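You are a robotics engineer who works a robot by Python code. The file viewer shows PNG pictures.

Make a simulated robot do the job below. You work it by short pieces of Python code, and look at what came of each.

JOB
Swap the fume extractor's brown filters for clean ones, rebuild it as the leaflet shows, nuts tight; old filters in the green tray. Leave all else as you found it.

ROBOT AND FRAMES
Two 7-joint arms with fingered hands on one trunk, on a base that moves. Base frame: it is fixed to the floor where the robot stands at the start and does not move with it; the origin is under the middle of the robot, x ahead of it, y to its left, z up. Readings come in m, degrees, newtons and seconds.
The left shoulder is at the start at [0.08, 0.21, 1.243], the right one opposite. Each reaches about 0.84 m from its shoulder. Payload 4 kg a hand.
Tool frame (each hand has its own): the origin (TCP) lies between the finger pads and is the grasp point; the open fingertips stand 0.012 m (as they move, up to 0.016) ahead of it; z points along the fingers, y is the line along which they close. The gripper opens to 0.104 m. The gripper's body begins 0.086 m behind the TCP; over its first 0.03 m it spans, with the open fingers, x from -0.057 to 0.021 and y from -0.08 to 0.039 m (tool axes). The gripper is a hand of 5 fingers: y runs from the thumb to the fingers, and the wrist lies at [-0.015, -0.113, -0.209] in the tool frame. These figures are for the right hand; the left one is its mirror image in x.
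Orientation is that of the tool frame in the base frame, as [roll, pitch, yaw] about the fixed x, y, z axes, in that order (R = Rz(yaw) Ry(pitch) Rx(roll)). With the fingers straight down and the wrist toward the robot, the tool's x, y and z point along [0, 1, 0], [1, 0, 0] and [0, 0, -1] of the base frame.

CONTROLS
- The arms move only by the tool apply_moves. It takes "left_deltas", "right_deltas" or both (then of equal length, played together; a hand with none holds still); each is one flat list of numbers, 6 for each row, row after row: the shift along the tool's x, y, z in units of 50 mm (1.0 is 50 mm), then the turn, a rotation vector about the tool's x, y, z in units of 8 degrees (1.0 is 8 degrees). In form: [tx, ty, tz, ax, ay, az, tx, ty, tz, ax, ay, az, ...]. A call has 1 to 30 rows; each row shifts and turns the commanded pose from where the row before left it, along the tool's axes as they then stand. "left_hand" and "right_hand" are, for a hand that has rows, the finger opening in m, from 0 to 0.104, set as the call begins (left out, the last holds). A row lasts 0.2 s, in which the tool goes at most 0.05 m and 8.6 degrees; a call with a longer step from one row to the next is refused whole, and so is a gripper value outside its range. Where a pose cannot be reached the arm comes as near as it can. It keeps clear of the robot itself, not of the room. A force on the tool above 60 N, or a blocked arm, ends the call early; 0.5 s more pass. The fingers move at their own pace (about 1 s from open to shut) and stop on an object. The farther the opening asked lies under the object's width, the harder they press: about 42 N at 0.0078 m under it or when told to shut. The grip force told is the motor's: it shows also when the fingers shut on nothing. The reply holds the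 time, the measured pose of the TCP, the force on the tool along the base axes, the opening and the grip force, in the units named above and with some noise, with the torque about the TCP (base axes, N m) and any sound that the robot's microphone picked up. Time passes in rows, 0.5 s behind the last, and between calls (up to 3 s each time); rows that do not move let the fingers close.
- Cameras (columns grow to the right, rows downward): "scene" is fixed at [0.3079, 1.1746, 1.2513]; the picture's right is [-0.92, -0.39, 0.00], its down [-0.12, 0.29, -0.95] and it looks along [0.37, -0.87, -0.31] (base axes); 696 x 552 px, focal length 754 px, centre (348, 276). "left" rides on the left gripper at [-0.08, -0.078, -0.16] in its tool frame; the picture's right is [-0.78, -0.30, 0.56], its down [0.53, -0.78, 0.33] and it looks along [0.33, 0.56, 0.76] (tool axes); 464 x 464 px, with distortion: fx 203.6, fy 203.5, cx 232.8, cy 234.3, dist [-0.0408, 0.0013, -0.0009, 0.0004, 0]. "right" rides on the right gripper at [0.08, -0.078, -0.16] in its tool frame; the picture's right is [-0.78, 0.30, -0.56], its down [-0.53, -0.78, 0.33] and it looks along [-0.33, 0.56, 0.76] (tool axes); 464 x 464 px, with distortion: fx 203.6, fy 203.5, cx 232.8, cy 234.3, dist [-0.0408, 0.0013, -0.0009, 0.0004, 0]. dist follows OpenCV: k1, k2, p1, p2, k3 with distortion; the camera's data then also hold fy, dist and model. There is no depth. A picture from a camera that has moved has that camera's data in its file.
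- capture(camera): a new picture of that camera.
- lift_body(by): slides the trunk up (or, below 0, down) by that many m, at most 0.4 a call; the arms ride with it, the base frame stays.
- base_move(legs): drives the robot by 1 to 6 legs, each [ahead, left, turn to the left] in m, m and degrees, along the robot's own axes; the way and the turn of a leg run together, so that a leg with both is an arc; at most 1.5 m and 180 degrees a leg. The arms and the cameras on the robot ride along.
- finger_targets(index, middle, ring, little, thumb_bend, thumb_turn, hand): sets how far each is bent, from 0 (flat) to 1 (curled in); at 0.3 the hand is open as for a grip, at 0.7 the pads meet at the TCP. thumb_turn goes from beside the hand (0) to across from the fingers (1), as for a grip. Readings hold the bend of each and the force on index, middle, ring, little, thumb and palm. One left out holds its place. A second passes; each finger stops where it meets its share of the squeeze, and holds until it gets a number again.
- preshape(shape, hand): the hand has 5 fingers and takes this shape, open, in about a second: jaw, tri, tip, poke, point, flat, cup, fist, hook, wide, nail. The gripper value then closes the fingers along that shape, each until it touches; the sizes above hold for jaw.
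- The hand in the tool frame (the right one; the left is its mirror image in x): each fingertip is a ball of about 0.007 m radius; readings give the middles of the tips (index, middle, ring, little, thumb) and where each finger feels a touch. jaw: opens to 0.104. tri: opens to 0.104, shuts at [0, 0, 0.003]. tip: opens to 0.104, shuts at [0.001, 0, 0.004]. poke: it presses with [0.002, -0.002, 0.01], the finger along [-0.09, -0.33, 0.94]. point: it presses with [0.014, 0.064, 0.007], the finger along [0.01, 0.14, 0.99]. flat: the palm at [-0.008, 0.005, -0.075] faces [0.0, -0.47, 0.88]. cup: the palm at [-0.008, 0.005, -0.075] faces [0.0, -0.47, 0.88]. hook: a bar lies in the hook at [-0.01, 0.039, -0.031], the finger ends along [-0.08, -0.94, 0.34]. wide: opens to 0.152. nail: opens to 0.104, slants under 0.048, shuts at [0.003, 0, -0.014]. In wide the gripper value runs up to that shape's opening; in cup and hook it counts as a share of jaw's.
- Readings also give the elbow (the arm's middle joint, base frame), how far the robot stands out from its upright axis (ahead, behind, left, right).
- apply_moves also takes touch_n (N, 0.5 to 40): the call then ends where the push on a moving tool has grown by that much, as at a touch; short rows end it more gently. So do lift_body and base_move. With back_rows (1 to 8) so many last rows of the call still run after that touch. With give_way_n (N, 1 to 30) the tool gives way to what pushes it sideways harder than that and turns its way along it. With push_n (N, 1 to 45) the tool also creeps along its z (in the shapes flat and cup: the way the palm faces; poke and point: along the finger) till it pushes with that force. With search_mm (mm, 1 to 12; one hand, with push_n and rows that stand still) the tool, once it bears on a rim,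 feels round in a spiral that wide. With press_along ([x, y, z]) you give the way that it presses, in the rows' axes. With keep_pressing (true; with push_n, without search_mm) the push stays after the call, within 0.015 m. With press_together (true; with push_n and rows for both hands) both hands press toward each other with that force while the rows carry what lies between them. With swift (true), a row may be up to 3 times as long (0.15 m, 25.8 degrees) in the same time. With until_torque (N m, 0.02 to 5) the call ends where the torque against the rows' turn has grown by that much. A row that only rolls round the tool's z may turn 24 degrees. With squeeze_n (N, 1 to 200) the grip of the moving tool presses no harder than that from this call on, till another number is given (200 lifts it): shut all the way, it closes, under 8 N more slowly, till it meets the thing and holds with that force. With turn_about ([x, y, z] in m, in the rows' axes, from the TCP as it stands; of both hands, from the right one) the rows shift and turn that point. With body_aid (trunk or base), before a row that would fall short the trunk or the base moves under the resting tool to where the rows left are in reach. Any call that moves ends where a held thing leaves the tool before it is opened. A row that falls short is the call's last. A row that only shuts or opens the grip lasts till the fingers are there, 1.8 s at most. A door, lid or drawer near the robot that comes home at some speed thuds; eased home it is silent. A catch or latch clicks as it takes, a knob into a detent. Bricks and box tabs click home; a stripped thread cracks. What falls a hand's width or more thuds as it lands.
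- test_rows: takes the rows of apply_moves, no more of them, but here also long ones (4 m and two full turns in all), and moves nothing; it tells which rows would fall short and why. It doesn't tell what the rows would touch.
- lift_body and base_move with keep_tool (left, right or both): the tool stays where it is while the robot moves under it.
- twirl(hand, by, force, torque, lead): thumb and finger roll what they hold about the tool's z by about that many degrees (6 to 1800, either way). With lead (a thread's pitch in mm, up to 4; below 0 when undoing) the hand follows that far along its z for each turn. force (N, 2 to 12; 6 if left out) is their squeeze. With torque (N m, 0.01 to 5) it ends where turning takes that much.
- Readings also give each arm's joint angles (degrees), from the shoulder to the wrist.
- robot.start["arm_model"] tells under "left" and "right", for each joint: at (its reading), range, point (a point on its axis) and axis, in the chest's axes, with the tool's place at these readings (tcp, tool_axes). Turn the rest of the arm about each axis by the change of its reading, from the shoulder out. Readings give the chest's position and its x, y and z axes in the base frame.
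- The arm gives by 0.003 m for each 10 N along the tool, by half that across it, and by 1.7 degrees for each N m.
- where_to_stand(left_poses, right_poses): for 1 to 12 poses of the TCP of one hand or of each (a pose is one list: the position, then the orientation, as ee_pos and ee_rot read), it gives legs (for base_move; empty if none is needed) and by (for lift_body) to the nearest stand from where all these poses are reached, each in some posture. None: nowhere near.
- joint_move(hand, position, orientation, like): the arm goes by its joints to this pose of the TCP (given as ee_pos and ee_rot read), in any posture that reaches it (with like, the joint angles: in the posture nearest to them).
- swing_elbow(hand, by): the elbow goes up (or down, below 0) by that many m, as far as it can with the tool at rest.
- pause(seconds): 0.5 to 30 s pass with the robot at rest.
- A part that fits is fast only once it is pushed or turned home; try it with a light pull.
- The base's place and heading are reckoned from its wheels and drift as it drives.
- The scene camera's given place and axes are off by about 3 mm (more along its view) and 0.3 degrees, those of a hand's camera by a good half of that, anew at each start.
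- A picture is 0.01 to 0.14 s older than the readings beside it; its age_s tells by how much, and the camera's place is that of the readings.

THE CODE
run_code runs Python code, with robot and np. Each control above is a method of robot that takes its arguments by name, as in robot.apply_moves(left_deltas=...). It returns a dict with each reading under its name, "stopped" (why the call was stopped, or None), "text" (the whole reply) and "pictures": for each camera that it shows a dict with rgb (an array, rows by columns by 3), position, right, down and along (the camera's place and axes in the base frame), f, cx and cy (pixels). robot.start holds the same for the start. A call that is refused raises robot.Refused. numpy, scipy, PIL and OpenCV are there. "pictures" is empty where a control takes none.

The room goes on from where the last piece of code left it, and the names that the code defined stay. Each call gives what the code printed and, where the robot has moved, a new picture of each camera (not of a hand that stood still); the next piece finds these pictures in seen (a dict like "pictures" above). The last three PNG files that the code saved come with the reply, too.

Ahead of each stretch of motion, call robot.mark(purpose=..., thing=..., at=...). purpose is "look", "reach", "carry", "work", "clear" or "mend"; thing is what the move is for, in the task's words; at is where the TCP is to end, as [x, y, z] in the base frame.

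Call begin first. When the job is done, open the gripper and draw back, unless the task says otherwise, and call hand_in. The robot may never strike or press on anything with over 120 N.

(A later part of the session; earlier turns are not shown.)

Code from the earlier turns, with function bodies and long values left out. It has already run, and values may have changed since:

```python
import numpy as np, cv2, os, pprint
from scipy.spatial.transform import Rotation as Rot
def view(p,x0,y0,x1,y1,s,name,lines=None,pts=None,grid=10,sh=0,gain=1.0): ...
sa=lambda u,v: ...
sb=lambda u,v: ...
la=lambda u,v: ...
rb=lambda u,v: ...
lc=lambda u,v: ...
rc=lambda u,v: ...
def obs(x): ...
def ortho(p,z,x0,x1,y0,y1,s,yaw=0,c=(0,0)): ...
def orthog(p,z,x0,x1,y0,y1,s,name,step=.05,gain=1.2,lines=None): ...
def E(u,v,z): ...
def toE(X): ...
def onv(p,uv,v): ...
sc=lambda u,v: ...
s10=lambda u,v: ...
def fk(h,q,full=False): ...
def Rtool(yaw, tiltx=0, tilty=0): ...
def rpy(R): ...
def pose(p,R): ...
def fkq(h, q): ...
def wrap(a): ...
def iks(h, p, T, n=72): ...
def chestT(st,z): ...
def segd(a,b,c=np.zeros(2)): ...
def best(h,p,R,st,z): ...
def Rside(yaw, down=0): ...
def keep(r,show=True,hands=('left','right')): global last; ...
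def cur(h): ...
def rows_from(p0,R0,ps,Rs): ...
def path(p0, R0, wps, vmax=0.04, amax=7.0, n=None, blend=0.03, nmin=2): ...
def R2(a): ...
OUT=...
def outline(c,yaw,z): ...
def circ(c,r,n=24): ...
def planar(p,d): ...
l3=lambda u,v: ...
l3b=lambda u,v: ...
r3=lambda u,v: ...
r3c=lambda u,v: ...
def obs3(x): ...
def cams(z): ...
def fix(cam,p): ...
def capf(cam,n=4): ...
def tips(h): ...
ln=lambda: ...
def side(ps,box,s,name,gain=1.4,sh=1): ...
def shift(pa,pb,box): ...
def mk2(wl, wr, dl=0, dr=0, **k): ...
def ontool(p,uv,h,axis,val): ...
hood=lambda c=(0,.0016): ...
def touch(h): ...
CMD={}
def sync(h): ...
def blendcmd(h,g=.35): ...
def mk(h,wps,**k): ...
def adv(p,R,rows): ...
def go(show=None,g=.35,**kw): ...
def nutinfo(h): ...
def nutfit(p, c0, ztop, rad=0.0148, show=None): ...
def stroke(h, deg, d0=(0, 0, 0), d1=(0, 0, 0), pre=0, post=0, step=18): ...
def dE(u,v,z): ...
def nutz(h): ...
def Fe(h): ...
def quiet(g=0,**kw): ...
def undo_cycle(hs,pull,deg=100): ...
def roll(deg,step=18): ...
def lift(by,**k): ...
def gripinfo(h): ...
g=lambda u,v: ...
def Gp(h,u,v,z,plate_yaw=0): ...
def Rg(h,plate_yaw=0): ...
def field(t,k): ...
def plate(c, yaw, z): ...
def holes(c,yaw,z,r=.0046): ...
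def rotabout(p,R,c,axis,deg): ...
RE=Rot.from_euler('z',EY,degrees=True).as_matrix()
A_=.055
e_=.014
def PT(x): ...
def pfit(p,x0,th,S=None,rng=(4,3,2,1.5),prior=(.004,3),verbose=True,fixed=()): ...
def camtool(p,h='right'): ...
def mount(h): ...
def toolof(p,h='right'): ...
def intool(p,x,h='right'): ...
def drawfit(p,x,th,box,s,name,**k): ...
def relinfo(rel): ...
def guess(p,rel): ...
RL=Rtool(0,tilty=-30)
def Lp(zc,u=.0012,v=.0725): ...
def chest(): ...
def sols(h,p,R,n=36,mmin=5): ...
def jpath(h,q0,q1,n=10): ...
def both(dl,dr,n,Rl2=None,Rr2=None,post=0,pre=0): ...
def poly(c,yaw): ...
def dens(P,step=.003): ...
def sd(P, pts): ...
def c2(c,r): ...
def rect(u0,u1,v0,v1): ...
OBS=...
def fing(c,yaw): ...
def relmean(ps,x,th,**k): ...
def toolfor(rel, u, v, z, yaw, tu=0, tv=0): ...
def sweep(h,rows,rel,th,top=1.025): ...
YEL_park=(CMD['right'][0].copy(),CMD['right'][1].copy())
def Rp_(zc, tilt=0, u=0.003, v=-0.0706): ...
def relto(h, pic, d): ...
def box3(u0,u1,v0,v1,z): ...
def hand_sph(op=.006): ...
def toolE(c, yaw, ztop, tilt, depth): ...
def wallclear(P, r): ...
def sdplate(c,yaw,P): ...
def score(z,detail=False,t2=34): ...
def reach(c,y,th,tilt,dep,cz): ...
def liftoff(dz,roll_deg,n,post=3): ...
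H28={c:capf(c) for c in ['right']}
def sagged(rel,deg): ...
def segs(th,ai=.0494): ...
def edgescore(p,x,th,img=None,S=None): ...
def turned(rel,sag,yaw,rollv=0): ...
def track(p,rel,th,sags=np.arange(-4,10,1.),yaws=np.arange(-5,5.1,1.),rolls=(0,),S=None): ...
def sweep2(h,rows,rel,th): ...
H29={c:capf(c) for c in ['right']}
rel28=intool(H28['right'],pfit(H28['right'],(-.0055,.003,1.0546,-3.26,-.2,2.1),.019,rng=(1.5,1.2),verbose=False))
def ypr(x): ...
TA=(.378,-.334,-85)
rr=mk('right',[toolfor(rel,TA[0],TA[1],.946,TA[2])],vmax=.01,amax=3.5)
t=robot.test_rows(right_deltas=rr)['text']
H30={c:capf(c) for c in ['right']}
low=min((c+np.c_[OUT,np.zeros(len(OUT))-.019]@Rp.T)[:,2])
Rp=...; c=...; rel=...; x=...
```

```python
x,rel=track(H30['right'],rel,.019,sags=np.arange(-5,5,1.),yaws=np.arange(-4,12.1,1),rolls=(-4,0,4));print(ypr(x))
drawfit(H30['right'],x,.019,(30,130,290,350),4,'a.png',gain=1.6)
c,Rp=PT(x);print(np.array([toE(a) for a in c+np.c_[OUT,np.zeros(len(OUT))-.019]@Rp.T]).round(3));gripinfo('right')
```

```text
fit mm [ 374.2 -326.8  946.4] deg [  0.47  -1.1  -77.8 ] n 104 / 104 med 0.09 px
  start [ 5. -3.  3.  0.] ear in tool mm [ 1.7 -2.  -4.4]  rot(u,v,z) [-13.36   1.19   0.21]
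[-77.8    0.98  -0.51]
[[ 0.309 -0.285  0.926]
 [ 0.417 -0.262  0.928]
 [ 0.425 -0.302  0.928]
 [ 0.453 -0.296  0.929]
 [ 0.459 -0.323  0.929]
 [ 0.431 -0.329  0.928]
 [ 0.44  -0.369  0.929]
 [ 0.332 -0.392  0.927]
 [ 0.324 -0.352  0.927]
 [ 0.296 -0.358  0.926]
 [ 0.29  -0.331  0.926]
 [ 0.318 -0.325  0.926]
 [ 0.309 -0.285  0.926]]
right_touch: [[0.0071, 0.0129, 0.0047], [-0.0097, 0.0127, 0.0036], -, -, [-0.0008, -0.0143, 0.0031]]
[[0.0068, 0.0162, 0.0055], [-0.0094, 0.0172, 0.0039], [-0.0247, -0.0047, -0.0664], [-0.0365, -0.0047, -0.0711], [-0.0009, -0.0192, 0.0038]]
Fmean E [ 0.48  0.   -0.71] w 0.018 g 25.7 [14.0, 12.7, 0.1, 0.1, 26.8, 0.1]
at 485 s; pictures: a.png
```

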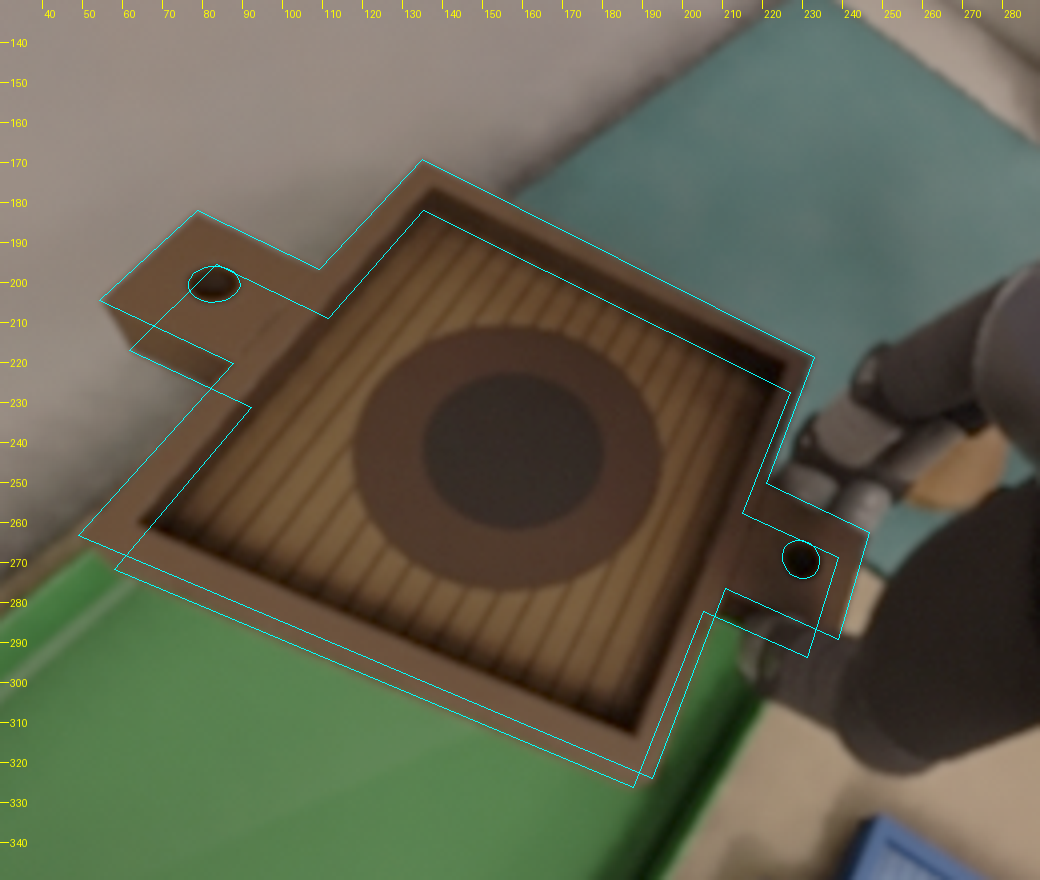

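```python
lift(-.083)
H31={c:capf(c) for c in ['right','left']}
x,rel=track(H31['right'],rel,.019,sags=np.arange(-3,6,1.),yaws=np.arange(-10,5.1,1));print(ypr(x));gripinfo('right')
c,Rp=PT(x);O=np.c_[OUT,np.zeros(len(OUT))];print(np.array([toE(a) for a in c+(O-[0,0,.019])@Rp.T]).round(3))
view(H31['right'],0,100,320,420,3.2,'a.png',gain=1.6,lines=[box3(.278,.476,-.412,-.089,.829),c+O@Rp.T])
```

```text
t 486.8 stopped: None
  left E [0.0017 0.0726 0.969 ] rot [179.9, 30.1, 102.6] F [0.5, -1.0, 0.7] T [-0.02, 0.01, 0.0] w 0.0457 g 0.0
     q [67.0, 38.4, -90.6, 116.7, 47.2, -64.2, 36.3] elbow [-0.3536  0.3268  1.0246] ff [0.1, 0.1, 0.0, 0.1, 0.0, 0.1]
  right E [ 0.3069 -0.344   0.8585] rot [178.1, -14.5, 25.1] F [-0.3, 0.2, -0.2] T [-0.04, 0.06, 0.0] w 0.018 g 26.3
     q [30.1, 45.0, -41.9, 53.5, -12.2, -81.6, 102.7] elbow [-0.0698 -0.3362  1.0394] ff [13.9, 12.8, 0.0, 0.0, 26.7, 0.0]
  > stops so far: 1, the hardest at 72 N
    left measured-commanded mm [-0.8778 -1.9943  2.41  ]
    right measured-commanded mm [-0.1571 -0.7931  0.3945]
chest 1.3424 -> 1.2595
  fit mm [ 373.6 -327.2  865.3] deg [  0.66  -1.71 -77.7 ] n 102 / 104 med 0.08 px
  start [5.1 0.  0.  0. ] ear in tool mm [ 1.5 -2.  -4.4]  rot(u,v,z) [-12.98   0.82   0.36]
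[-77.7    1.47  -0.85]
right_touch: [[0.0065, 0.0132, 0.0053], [-0.0085, 0.0129, 0.0038], -, -, [-0.0012, -0.0151, 0.0038]]
[[0.0068, 0.0162, 0.0055], [-0.0094, 0.0172, 0.0039], [-0.0247, -0.0047, -0.0664], [-0.0365, -0.0047, -0.0711], [-0.0009, -0.0192, 0.0038]]
Fmean E [ 0.48  0.   -0.71] w 0.018 g 26.3 [13.9, 12.8, 0.0, 0.0, 26.7, 0.0]
[[ 0.309 -0.285  0.844]
 [ 0.416 -0.262  0.847]
 [ 0.425 -0.302  0.848]
 [ 0.452 -0.296  0.848]
 [ 0.458 -0.323  0.849]
 [ 0.431 -0.329  0.848]
 [ 0.44  -0.369  0.849]
 [ 0.332 -0.393  0.846]
 [ 0.323 -0.353  0.845]
 [ 0.296 -0.359  0.844]
 [ 0.29  -0.331  0.844]
 [ 0.317 -0.325  0.845]
 [ 0.309 -0.285  0.844]]
at 487 s; pictures: scene, right, left, a.png
```

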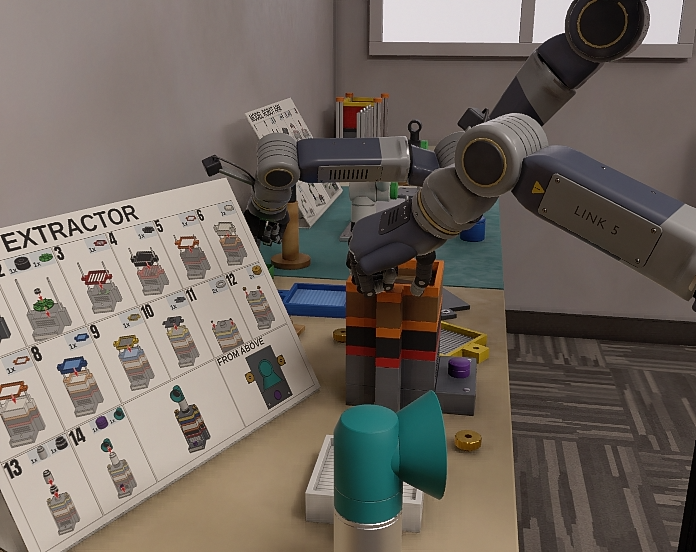

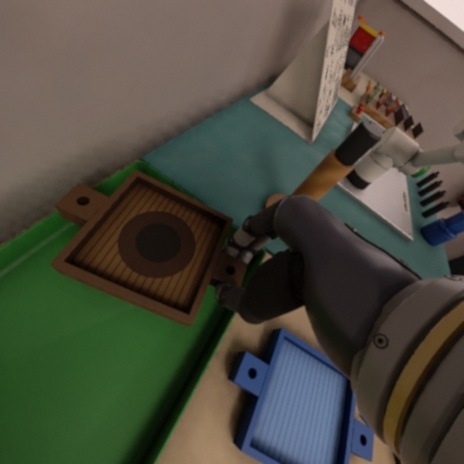

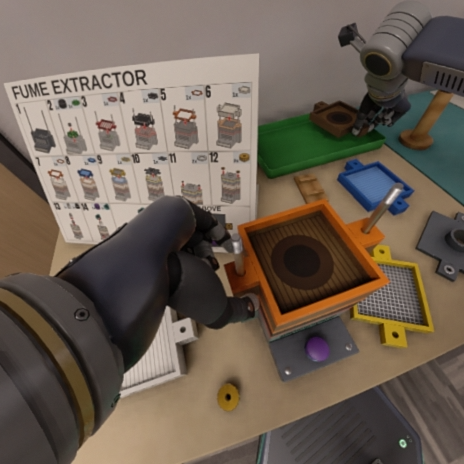

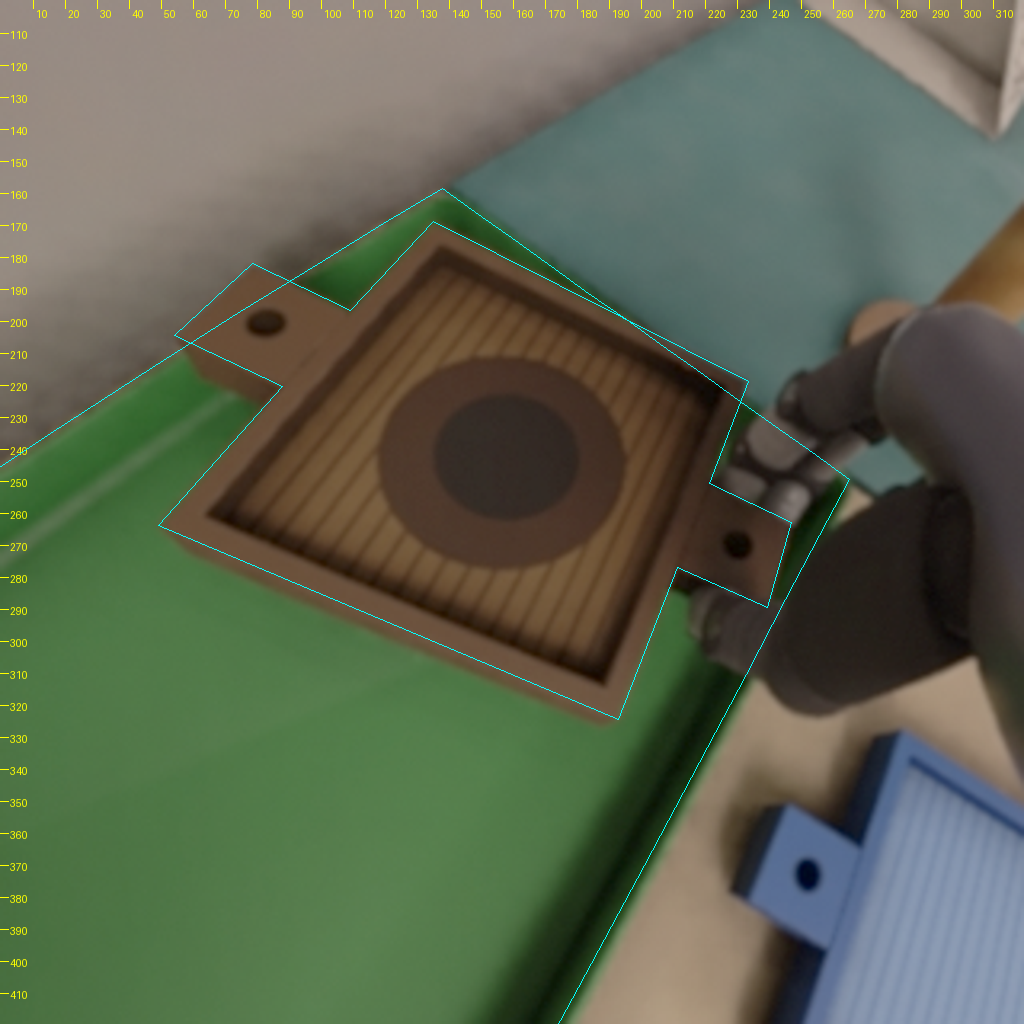

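```python
TA=(.3785,-.334,-82.5)
P_,R_=toolof(H31['right']);CMD['right']=((cur('right')[0]+P_)/2,Rot.from_matrix([cur('right')[1],R_]).mean().as_matrix())
rr=mk('right',[toolfor(rel,TA[0],TA[1],.853,TA[2],.5),toolfor(rel,TA[0],TA[1],.819,TA[2],.5)],vmax=.005,amax=2,blend=.003)
t=robot.test_rows(right_deltas=rr)['text'];print(len(rr)//6,t.split('\n')[0])
r=go(right_deltas=rr,touch_n=3.5,g=.5);gripinfo('right')
H32={c:capf(c) for c in ['right','left']}
x,rel=track(H32['right'],rel,.019,sags=np.arange(-4,6,1.),yaws=np.arange(-10,5.1,1));print(ypr(x))
c,Rp=PT(x);O=np.c_[OUT,np.zeros(len(OUT))];print(np.array([toE(a) for a in c+(O-[0,0,.019])@Rp.T]).round(3))
view(H32['right'],0,100,320,420,3.2,'a.png',gain=1.6,lines=[box3(.278,.476,-.412,-.089,.829),c+O@Rp.T])
```

```text
11 every row is in reach
t 489.5 stopped: stopped in row 11 (right hand): the force on the tool changed by as much as was asked; the commanded pose now lies on the row's line, as far along as the tool got
  right E [ 0.3106 -0.3448  0.8184] rot [179.0, -13.5, 20.6] F [-0.6, 0.4, -1.1] T [-0.07, 0.06, -0.02] w 0.0178 g 26.3
     q [25.4, 46.8, -40.0, 41.6, -12.2, -77.3, 109.1] elbow [-0.0588 -0.3209  1.0449] ff [14.1, 12.5, 0.0, 0.0, 26.7, 0.1]
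  > right joints allow a turn about the tool's z of: [30.0, -90.0]
  > stops so far: 1, the hardest at 72 N
  > stopped in row 11 (right hand): the force on the tool changed by as much as was asked; the commanded pose now lies on the row's line, as far along as the tool got
right_touch: [[0.007, 0.0124, 0.0052], [-0.009, 0.0133, 0.0045], -, -, [-0.0015, -0.0155, 0.0028]]
[[0.0068, 0.0162, 0.0055], [-0.0094, 0.0172, 0.0039], [-0.0247, -0.0047, -0.0664], [-0.0365, -0.0047, -0.0711], [-0.0009, -0.0192, 0.0038]]
Fmean E [ 0.48  0.   -0.71] w 0.0178 g 26.3 [14.1, 12.5, 0.0, 0.0, 26.7, 0.1]
  fit mm [ 377.  -332.3  823.5] deg [  0.21   0.15 -81.72] n 104 / 104 med 0.06 px
  start [5.2 0.  0.  0. ] ear in tool mm [ 1.5 -2.  -5. ]  rot(u,v,z) [-13.28   1.19   0.72]
[-81.72   0.05   0.23]
[[ 0.315 -0.286  0.805]
 [ 0.424 -0.27   0.805]
 [ 0.429 -0.31   0.805]
 [ 0.457 -0.306  0.805]
 [ 0.461 -0.334  0.805]
 [ 0.433 -0.338  0.804]
 [ 0.439 -0.379  0.804]
 [ 0.331 -0.395  0.804]
 [ 0.325 -0.354  0.804]
 [ 0.297 -0.358  0.804]
 [ 0.293 -0.33   0.804]
 [ 0.321 -0.326  0.805]
 [ 0.315 -0.286  0.805]]
at 490 s; pictures: scene, right, a.png
```

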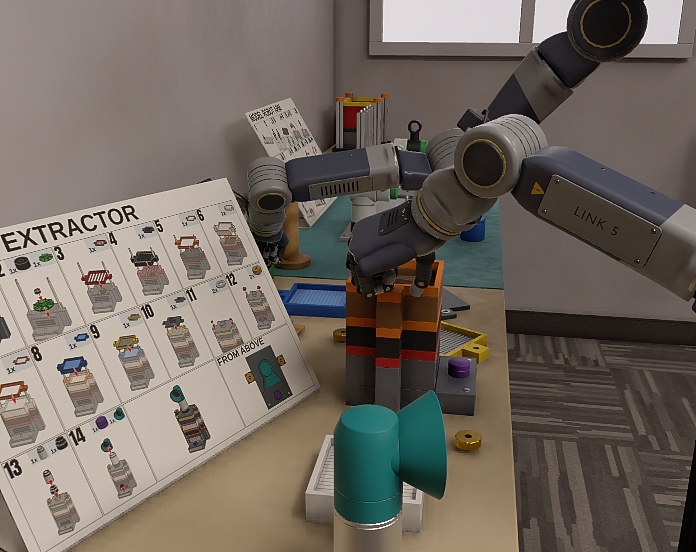

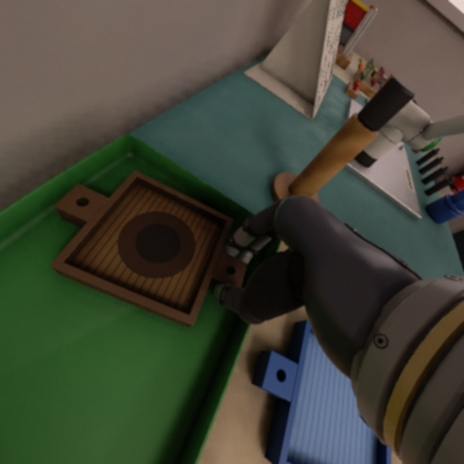

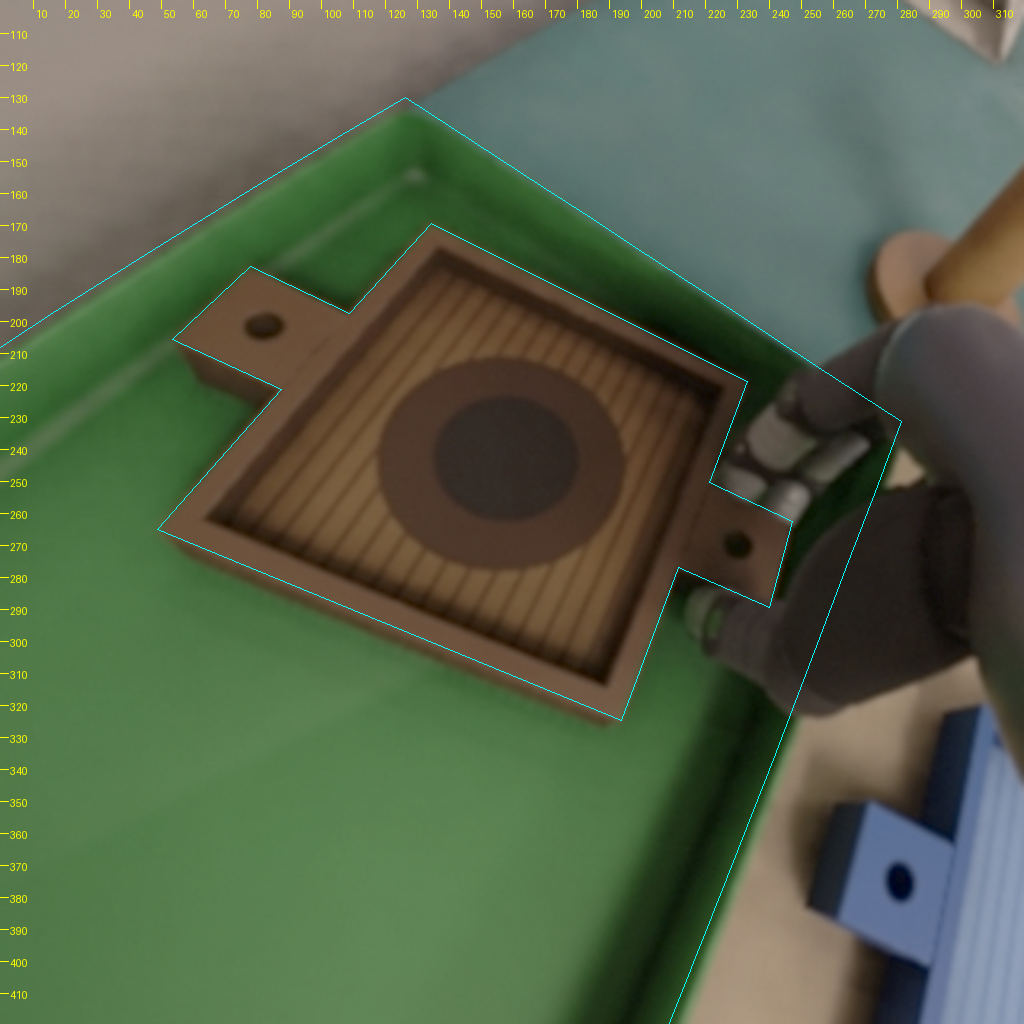

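```python
DB_x=x.copy()
RG=Rp_(.9568,3);LG=Lp(.9560)
p,R=CMD['right'];sync('left')
wr=[(p+dE(0,0,.055),R),(E(.16,-.26,.94),Rtool(-35,tilty=8)),(RG[0]+dE(0.004,-.05,.012),RG[1]),(RG[0]+dE(0,-.010,.001),RG[1])]
rr=[0.]*12+mk('right',wr,vmax=.042,amax=7.5,blend=.025)
n=len(rr)//6;rl=mk('left',[(LG,RL)],n=4);rl=[0.]*6*(n-4)+rl
t=robot.test_rows(left_deltas=rl,right_deltas=rr)['text'];print(n,t)
robot.mark(purpose='reach',thing='the orange spacer, by both ears',at=list(RG[0]))
if t.startswith('every'):
    r=go(left_deltas=rl,right_deltas=rr,right_hand=.044,g=.6)
    H33={c:capf(c) for c in ['left','right','scene']}
    x=pfit(H33['right'],(.0005,.0005,.9633,0,0,0),.0128);print(relinfo(intool(H33['right'],x)))
    drawfit(H33['right'],x,.0128,(0,110,300,380),3.5,'a.png',gain=1.2)
```

```text
18 every row is in reach
left fingertips at the last pose, as now bent (base frame): [[0.611, 0.398, 0.956], [0.57, 0.423, 0.997], [0.563, 0.44, 0.996], [0.56, 0.452, 0.995], [0.551, 0.385, 0.957]]
right fingertips at the last pose, as now bent (base frame): [[0.631, 0.253, 0.958], [0.634, 0.238, 0.958], [0.617, 0.214, 1.027], [0.62, 0.202, 1.032], [0.598, 0.238, 0.96]]
t 495.0 stopped: None
  left E [0.0027 0.0773 0.9587] rot [179.9, 30.1, 102.6] F [0.5, -0.2, -1.1] T [0.03, 0.03, -0.01] w 0.0457 g 0.0
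     q [67.9, 37.7, -91.8, 115.4, 47.1, -62.9, 34.8] elbow [-0.3599  0.3225  1.0235] ff [0.0, 0.0, 0.0, 0.0, 0.0, 0.0]
  right E [ 0.0017 -0.0818  0.9618] rot [-179.8, -3.2, 102.5] F [0.4, 1.2, -0.9] T [-0.02, 0.0, -0.01] w 0.0439 g 0.2
     q [34.9, 13.1, -73.6, 126.3, -16.1, -105.1, 49.1] elbow [-0.2092 -0.3049  0.9675] ff [0.0, 0.1, 0.0, 0.1, 0.1, 0.1]
  > left joints allow a turn about the tool's z of: [200.0, -130.0]
  > right joints allow a turn about the tool's z of: [10.0, -260.0]
  > stops so far: 1, the hardest at 72 N
    left measured-commanded mm [ 0.5136  2.7659 -0.7641] deg [-0.08 -0.11 -0.26]
    right measured-commanded mm [-1.2632 -1.0294  0.0055] deg [ 0.15  0.24 -0.4 ]
  fit mm [  1.5   0.4 962.7] deg [-0.03  0.45 -0.12] n 104 / 104 med 0.12 px
ear in tool mm [13.5 -1.8 -1.1]  rot(u,v,z) [-3.    0.08  0.32]
at 495 s; pictures: scene, right, left, a.png
```

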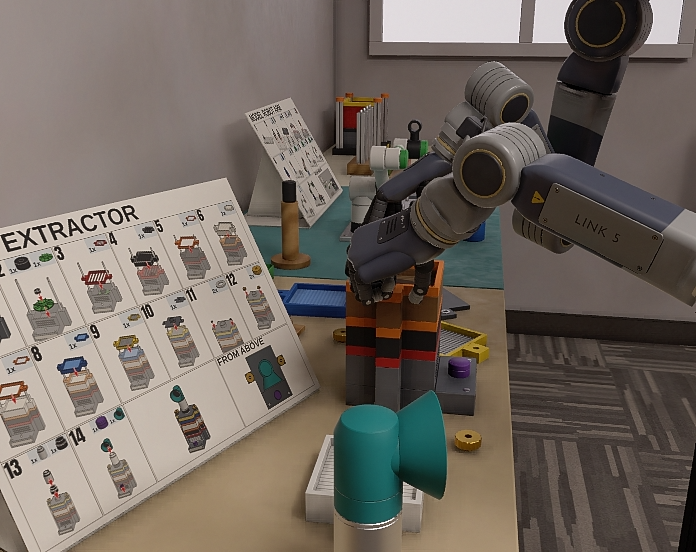

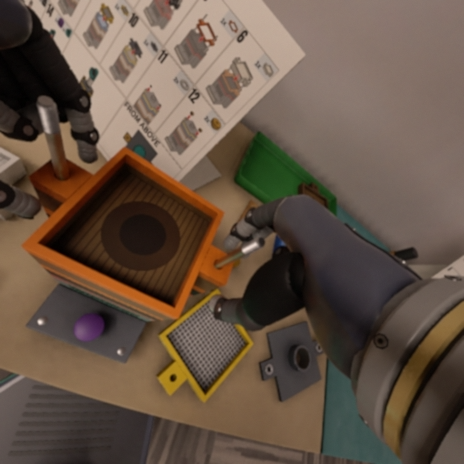

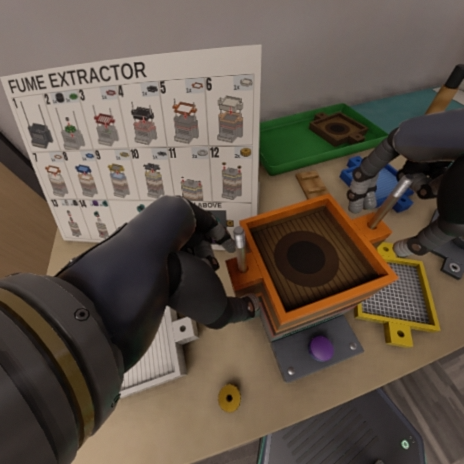

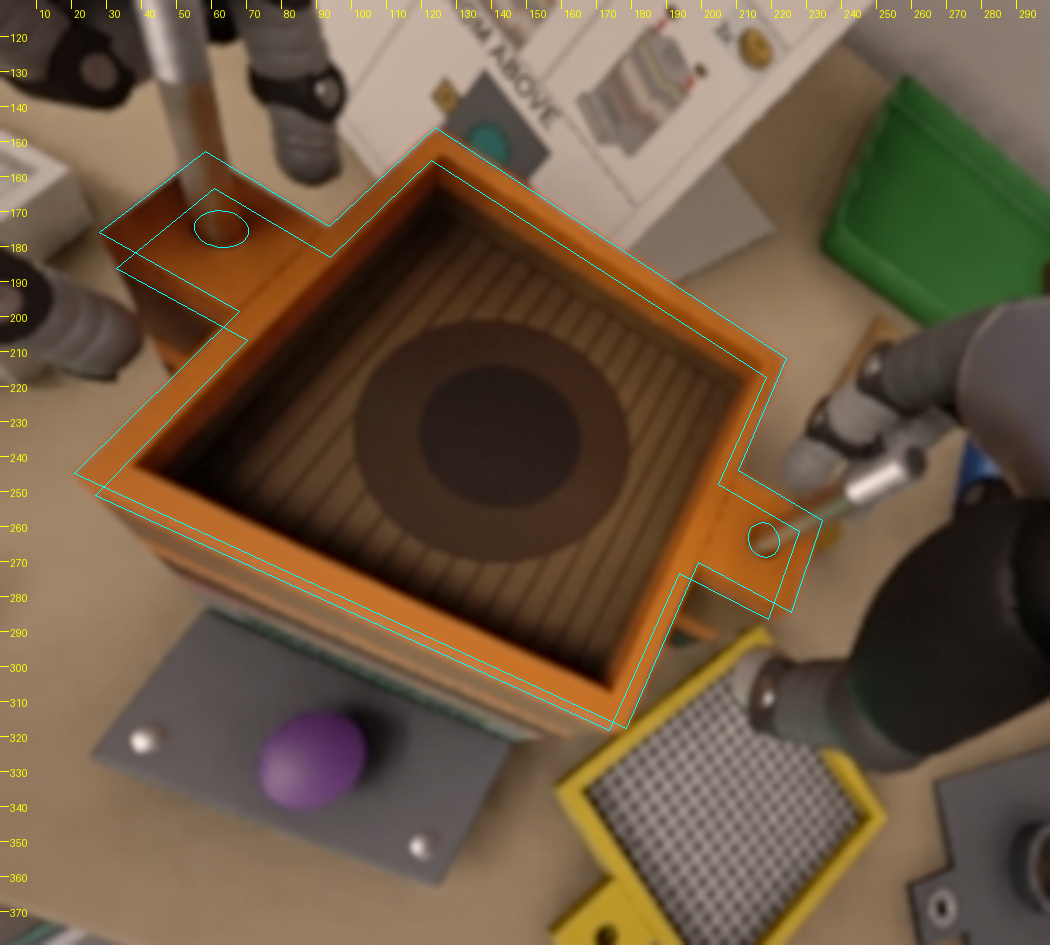

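```python
def resync(h,pic):
    P_,R_=toolof(pic,h);CMD[h]=((cur(h)[0]+2*P_)/3,Rot.from_matrix([cur(h)[1],R_,R_]).mean().as_matrix())
resync('right',H33['right']);resync('left',H33['left'])
p,R=CMD['right']
r=go(right_deltas=mk('right',[(p+R@np.array([.0098,0,.0014]),R)],vmax=.008),squeeze_n=18,g=.3)
pl,Rl=CMD['left']
r=go(left_deltas=rows_from(pl,Rl,[pl+dE(0,-.002,.001)],[Rl])+[0.]*18,right_deltas=[0.]*24,left_hand=0.,right_hand=0.,g=.1);gripinfo('right');gripinfo('left')
H34={c:capf(c) for c in ['left','right','scene']}
x=pfit(H34['right'],x,.0128);rel=intool(H34['right'],x);print(relinfo(rel))
drawfit(H34['right'],x,.0128,(0,110,300,380),3.5,'a.png',gain=1.2)
```

```text
t 495.9 stopped: None
  right E [ 0.0025 -0.0701  0.961 ] rot [-179.7, -3.1, 102.5] F [0.1, 0.3, 0.2] T [0.0, 0.04, 0.01] w 0.0439 g 0.0
     q [30.1, 16.2, -71.8, 124.6, -14.7, -106.5, 52.7] elbow [-0.1912 -0.3077  0.9683] ff [0.0, 0.0, 0.1, 0.0, 0.0, 0.0]
  > right joints allow a turn about the tool's z of: [10.0, -260.0]
  > stops so far: 1, the hardest at 72 N
    right measured-commanded mm [-0.1363  1.9826  0.647 ] deg [ 0.05 -0.01  0.03]
t 497.9 stopped: None
  left E [0.0056 0.0746 0.9614] rot [179.9, 30.1, 102.6] F [-0.9, 0.1, 0.8] T [-0.01, -0.01, 0.02] w 0.0213 g 7.6
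     q [67.3, 37.6, -91.5, 115.5, 46.6, -63.1, 35.4] elbow [-0.3553  0.325   1.0238] ff [7.6, 0.0, 0.0, 0.1, 7.8, 0.0]
  right E [ 0.0026 -0.0705  0.9615] rot [-179.9, -3.2, 102.5] F [2.4, -0.9, 0.2] T [-0.02, -0.04, -0.03] w 0.0195 g 18.1
     q [30.3, 16.0, -71.9, 124.8, -14.8, -106.4, 52.5] elbow [-0.1923 -0.3062  0.969 ] ff [11.3, 7.8, 0.0, 0.0, 16.7, 0.1]
  > left joints allow a turn about the tool's z of: [200.0, -130.0]
  > right joints allow a turn about the tool's z of: [10.0, -260.0]
  > stops so far: 1, the hardest at 72 N
    left measured-commanded mm [3.0169 0.1229 1.4358] deg [ 0.04 -0.11 -0.03]
    right measured-commanded mm [0.0101 0.9533 0.9529] deg [ 0.18 -0.18  0.01]
right_touch: [[0.0103, 0.0124, 0.0049], [-0.0075, 0.0113, 0.004], -, -, [0.0008, -0.0163, 0.0028]]
[[0.0098, 0.0164, 0.0048], [-0.0077, 0.0166, 0.0043], [-0.0249, -0.0071, -0.0638], [-0.0359, -0.0071, -0.0672], [0.0006, -0.0213, 0.0027]]
Fmean E [ 0.94 -0.19 -0.01] w 0.0195 g 18.1 [11.3, 7.8, 0.0, 0.0, 16.7, 0.1]
left_touch: [[-0.0014, 0.0124, 0.0035], -, -, -, [0.0004, -0.0156, 0.0034]]
[[-0.0013, 0.018, 0.0036], [0.0084, -0.0035, -0.0565], [0.0251, -0.0057, -0.0634], [0.0364, -0.0067, -0.0687], [0.0004, -0.0212, 0.0032]]
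Fmean E [-0.03  0.3   0.03] w 0.0213 g 7.6 [7.6, 0.0, 0.0, 0.1, 7.8, 0.0]
  fit mm [ -0.1   0.9 964.4] deg [-0.05  0.56 -0.04] n 99 / 104 med 0.11 px
ear in tool mm [ 3.1 -2.9 -2.2]  rot(u,v,z) [-3.1   0.31  0.26]
at 498 s; pictures: scene, right, left, a.png
```

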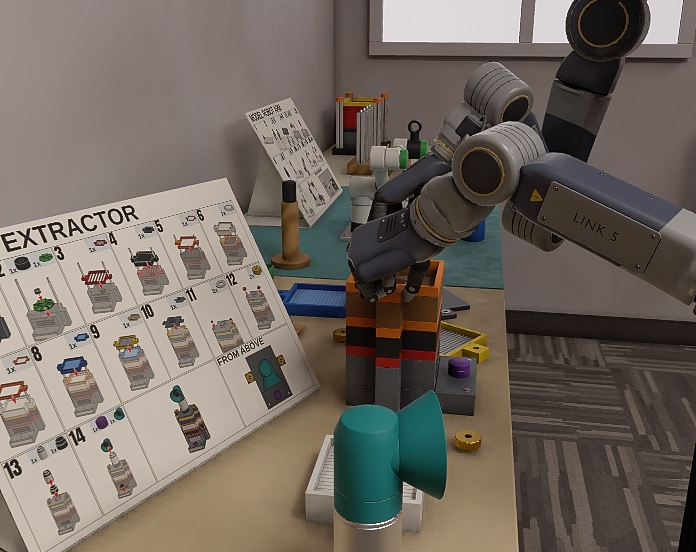

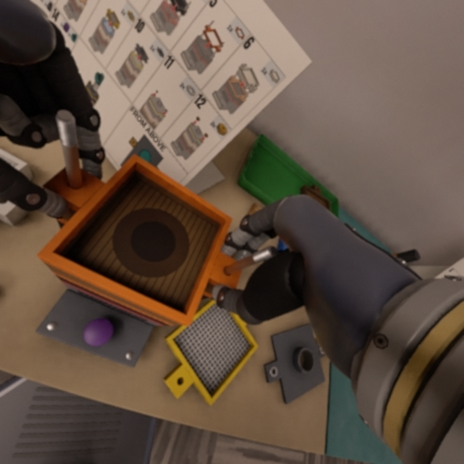

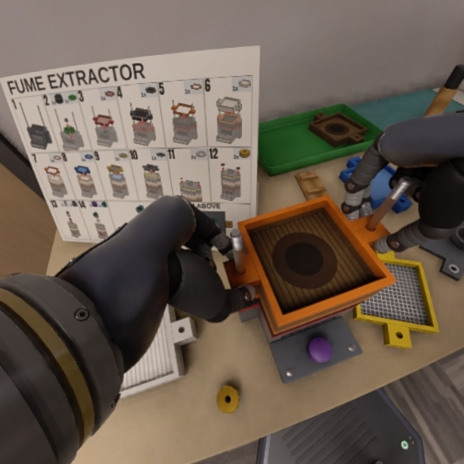

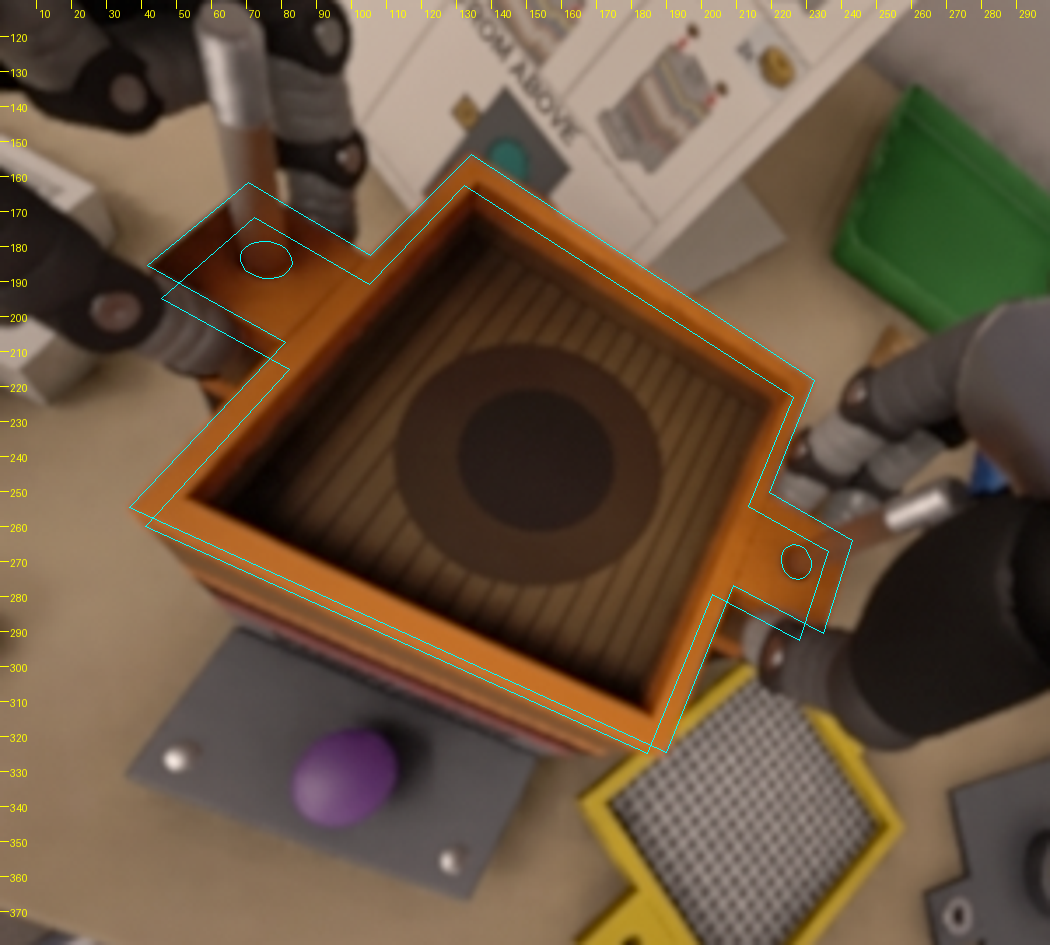

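```python
robot.mark(purpose='carry',thing='the orange spacer',at=list(YEL_park[0]+[0,0,.015]))
lift(.088,touch_n=7)
H35={c:capf(c) for c in ['left','right','scene']}
x,rel=track(H35['right'],rel,.0128,sags=np.arange(-2,3,1.),yaws=np.arange(-2,2.1,1));print(ypr(x))
drawfit(H35['right'],x,.0128,(0,110,300,380),3.5,'a.png',gain=1.2)
# where the yellow frame lies
YX=pfit(H33['right'],(-.043,-.153,.817,0,0,59.5),.017,S=[((A_,-.05,0),(A_,.05,0)),((-A_,.05,0),(-A_,0,0)),((.05,A_,0),(.018,A_,0)),((-.05,A_,0),(-.018,A_,0)),((e_,.06,0),(e_,.08,0)),((-e_,.06,0),(-e_,.08,0))],fixed=(2,3,4),rng=(2,1.5,1))
drawfit(H33['right'],YX,.017,(140,270,270,420),6,'b.png')
```

```text
t 503.9 stopped: None
  left E [0.0036 0.0742 1.0476] rot [179.9, 30.1, 102.6] F [-0.8, 1.5, 0.6] T [0.01, 0.02, 0.02] w 0.0213 g 8.2
     q [66.9, 38.0, -91.2, 115.6, 46.7, -63.3, 35.8] elbow [-0.3554  0.3233  1.1094] ff [7.5, 0.0, 0.0, 0.0, 8.0, 0.0]
  right E [ 0.0016 -0.0709  1.0488] rot [-179.7, -3.0, 102.8] F [1.4, -0.1, -0.6] T [0.0, -0.02, -0.04] w 0.0189 g 18.4
     q [30.1, 16.5, -71.9, 125.0, -14.3, -106.9, 52.7] elbow [-0.1921 -0.3058  1.0576] ff [11.6, 7.0, 0.0, 0.1, 18.3, 0.1]
  > stops so far: 1, the hardest at 72 N
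    left measured-commanded mm [ 0.7819 -0.2669 -0.5078]
    right measured-commanded mm [-1.0022  0.4742  0.1576]
chest 1.2601 -> 1.3461
  fit mm [  -0.2    1.2 1051.5] deg [-0.87  1.2  -1.05] n 104 / 104 med 0.09 px
  start [ 7.6  0.  -1.   0. ] ear in tool mm [ 3.4 -3.6 -3.3]  rot(u,v,z) [-3.79  0.9  -0.92]
[-1.04 -0.88  1.19]
  fit mm [ -45.6 -153.6  817. ] deg [-0.    0.   59.37] n 81 / 81 med 0.10 px
at 504 s; pictures: scene, right, left, a.png, b.png
```

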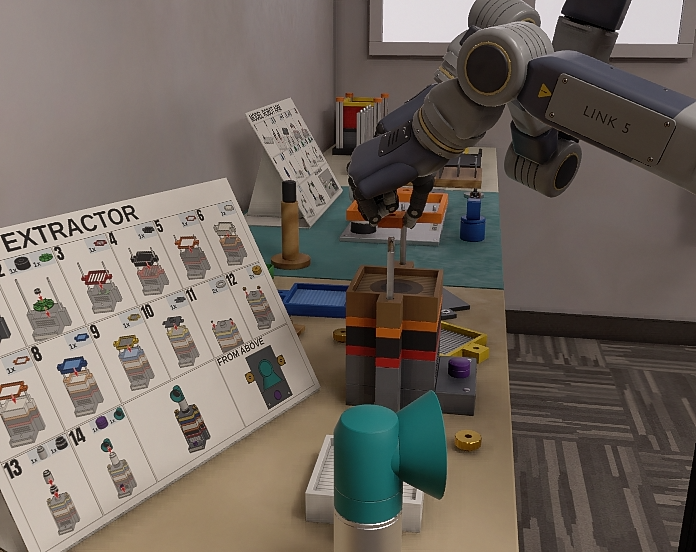

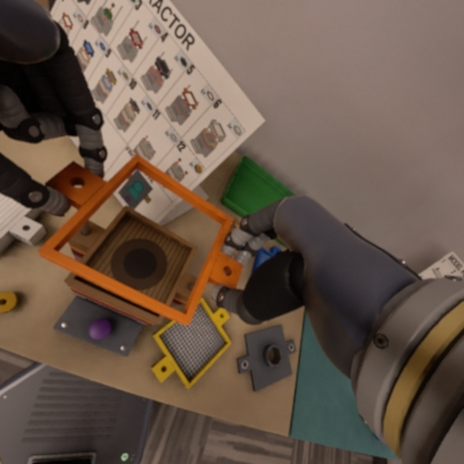

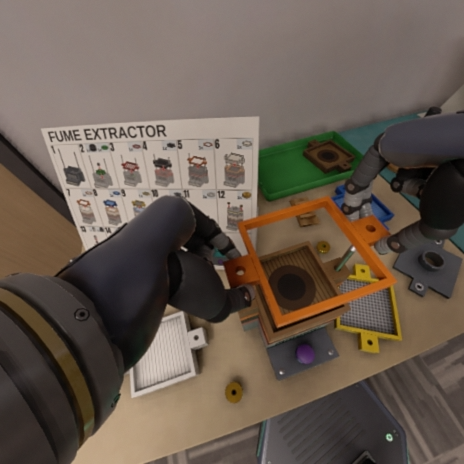

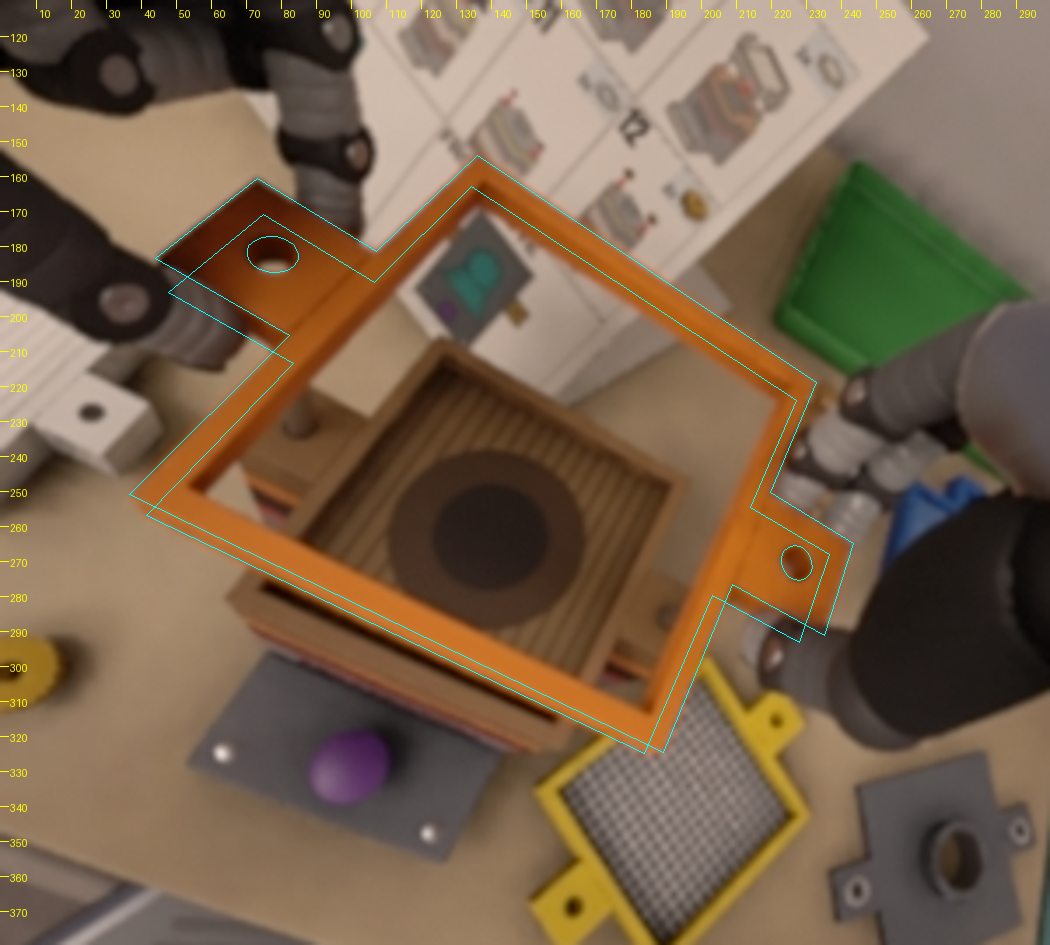

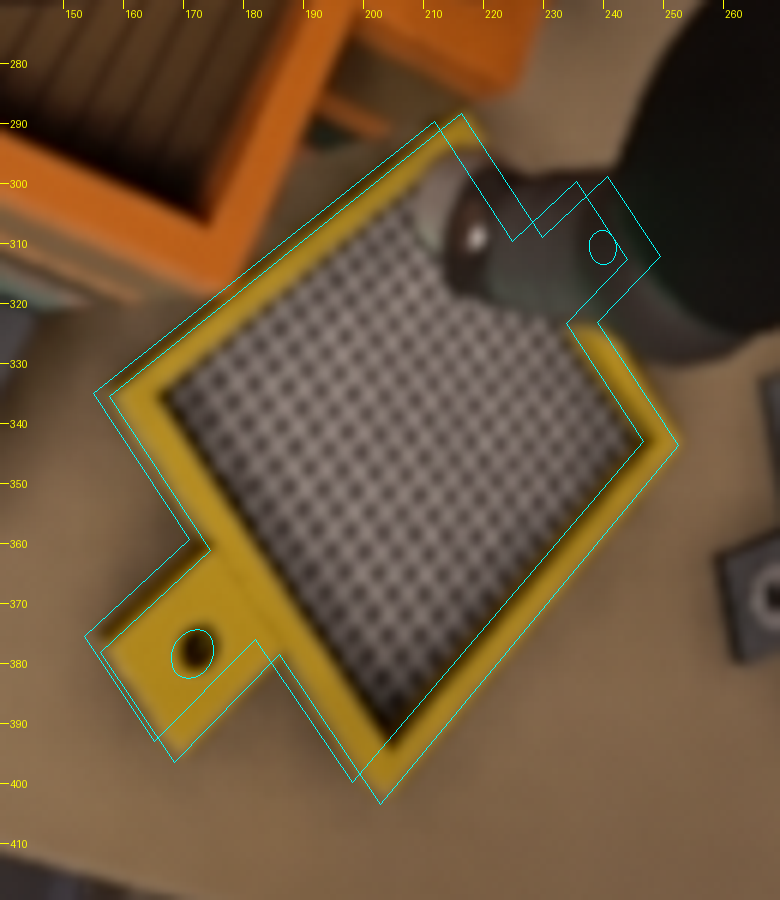

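```python
YP=(-.0445,-.1535,59.4)
resync('right',H35['right'])
rs=turned(rel,3.5,0.5)
p,R=CMD['right'];w0=toolfor(rs,0,.001,1.053,0)
pre=mk('right',[w0],n=3);save=CMD['right'];CMD['right']=adv(p,R,pre)
w=[toolfor(rs,0,-.04,1.064,0),toolfor(rs,-.036,-.178,1.056,36),toolfor(rs,YP[0],YP[1]-.012,.96,YP[2]),toolfor(rs,YP[0],YP[1]-.003,.850,YP[2])]
rr=pre+mk('right',w,vmax=.028,amax=5.5,blend=.025);CMD['right']=save
sweep('right',rr,rs,.0128)
t=robot.test_rows(right_deltas=rr)['text'];print(t)
if t.startswith('every'):
    r=go(right_deltas=rr,left_deltas=[0.]*len(rr),left_hand=.046,g=.6);gripinfo('right')
    H36={c:capf(c) for c in ['right']}
    x,rel=track(H36['right'],rs,.0128,sags=np.arange(-5,8,1.),yaws=np.arange(-9,7.1,1));print(ypr(x))
    c,Rp=PT(x);O=np.c_[OUT,np.zeros(len(OUT))]
    view(H36['right'],0,110,300,380,3.5,'a.png',gain=1.3,lines=[plate(YP[:2],YP[2],.817),c+O@Rp.T])
```

```text
0 c [-0.001  0.002  1.048] low 1.030 stack -0.003 step 0
1 c [-0.     0.001  1.052] low 1.038 stack -0.001 step 1
2 c [0.    0.001 1.053] low 1.040 stack -0.001 step 0
3 c [-0.    -0.007  1.055] low 1.042 stack -0.008 step 8
4 c [-0.001 -0.03   1.061] low 1.048 stack -0.031 step 23
5 c [-0.004 -0.052  1.063] low 1.050 stack -0.050 step 22
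6 c [-0.01  -0.072  1.062] low 1.049 stack -0.047 step 19
7 c [-0.016 -0.092  1.061] low 1.048 stack -0.033 step 19
8 c [-0.021 -0.113  1.06 ] low 1.047 stack -0.018 step 19
9 c [-0.027 -0.135  1.058] low 1.046 stack -0.013 step 19
10 c [-0.032 -0.157  1.057] low 1.044 stack -0.000 step 19
11 c [-0.036 -0.172  1.05 ] low 1.037 stack 0.017 step 13
12 c [-0.039 -0.174  1.032] low 1.019 stack 0.026 step 18
13 c [-0.041 -0.171  1.01 ] low 0.997 stack 0.030 step 24
14 c [-0.043 -0.168  0.987] low 0.974 stack 0.032 step 24
15 c [-0.044 -0.166  0.964] low 0.951 stack 0.033 step 24
16 c [-0.044 -0.164  0.938] low 0.925 stack 0.031 step 26
17 c [-0.044 -0.161  0.91 ] low 0.898 stack 0.029 step 28
18 c [-0.044 -0.159  0.883] low 0.870 stack 0.027 step 28
19 c [-0.044 -0.157  0.858] low 0.845 stack 0.026 step 25
20 c [-0.044 -0.156  0.85 ] low 0.837 stack 0.025 step 8
every row is in reach
right fingertips at the last pose, as now bent (base frame): [[0.654, 0.159, 0.843], [0.672, 0.154, 0.842], [0.689, 0.125, 0.909], [0.701, 0.12, 0.912], [0.651, 0.121, 0.843]]
t 508.4 stopped: None
  left E [0.0031 0.0739 1.0481] rot [179.9, 30.1, 102.6] F [0.0, -0.7, 0.4] T [0.02, 0.04, 0.0] w 0.0452 g 0.1
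     q [67.3, 37.8, -91.6, 115.6, 46.7, -63.1, 35.6] elbow [-0.3567  0.326   1.1113] ff [0.1, 0.0, 0.1, 0.0, 0.1, 0.0]
  right E [ 0.0214 -0.188   0.8448] rot [178.7, -7.1, 162.6] F [0.4, -0.7, -0.5] T [-0.05, -0.02, -0.03] w 0.0191 g 18.3
     q [64.7, -5.0, -37.1, 90.0, 35.9, -81.7, -74.9] elbow [-0.2961 -0.2418  1.0494] ff [10.0, 7.2, 0.1, 0.0, 17.4, 0.1]
  > left joints allow a turn about the tool's z of: [200.0, -130.0]
  > right joints allow a turn about the tool's z of: [100.0, -160.0]
  > stops so far: 1, the hardest at 72 N
    left measured-commanded mm [-0.1076 -0.4383  0.1953] deg [ 0.02 -0.06 -0.02]
    right measured-commanded mm [ 1.6698  2.1731 -1.7284] deg [ 0.26 -0.27 -0.21]
right_touch: [[0.0097, 0.0113, 0.0045], [-0.0079, 0.0118, 0.0036], -, -, [0.0, -0.0162, 0.0028]]
[[0.0084, 0.0156, 0.0044], [-0.0071, 0.0164, 0.0046], [-0.0249, -0.0041, -0.0656], [-0.0376, -0.0051, -0.0709], [0.0, -0.0208, 0.002]]
Fmean E [ 0.94 -0.19 -0.01] w 0.0191 g 18.3 [10.0, 7.2, 0.1, 0.0, 17.4, 0.1]
  fit mm [ -42.8 -157.7  845. ] deg [-1.71 -2.42 60.55] n 101 / 104 med 0.17 px
  start [6.9 3.  1.  0. ] ear in tool mm [ 3.6 -3.8 -2.2]  rot(u,v,z) [-9.58 -0.01  0.94]
[60.54 -2.57 -1.18]
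at 508 s; pictures: scene, right, left, a.png
```

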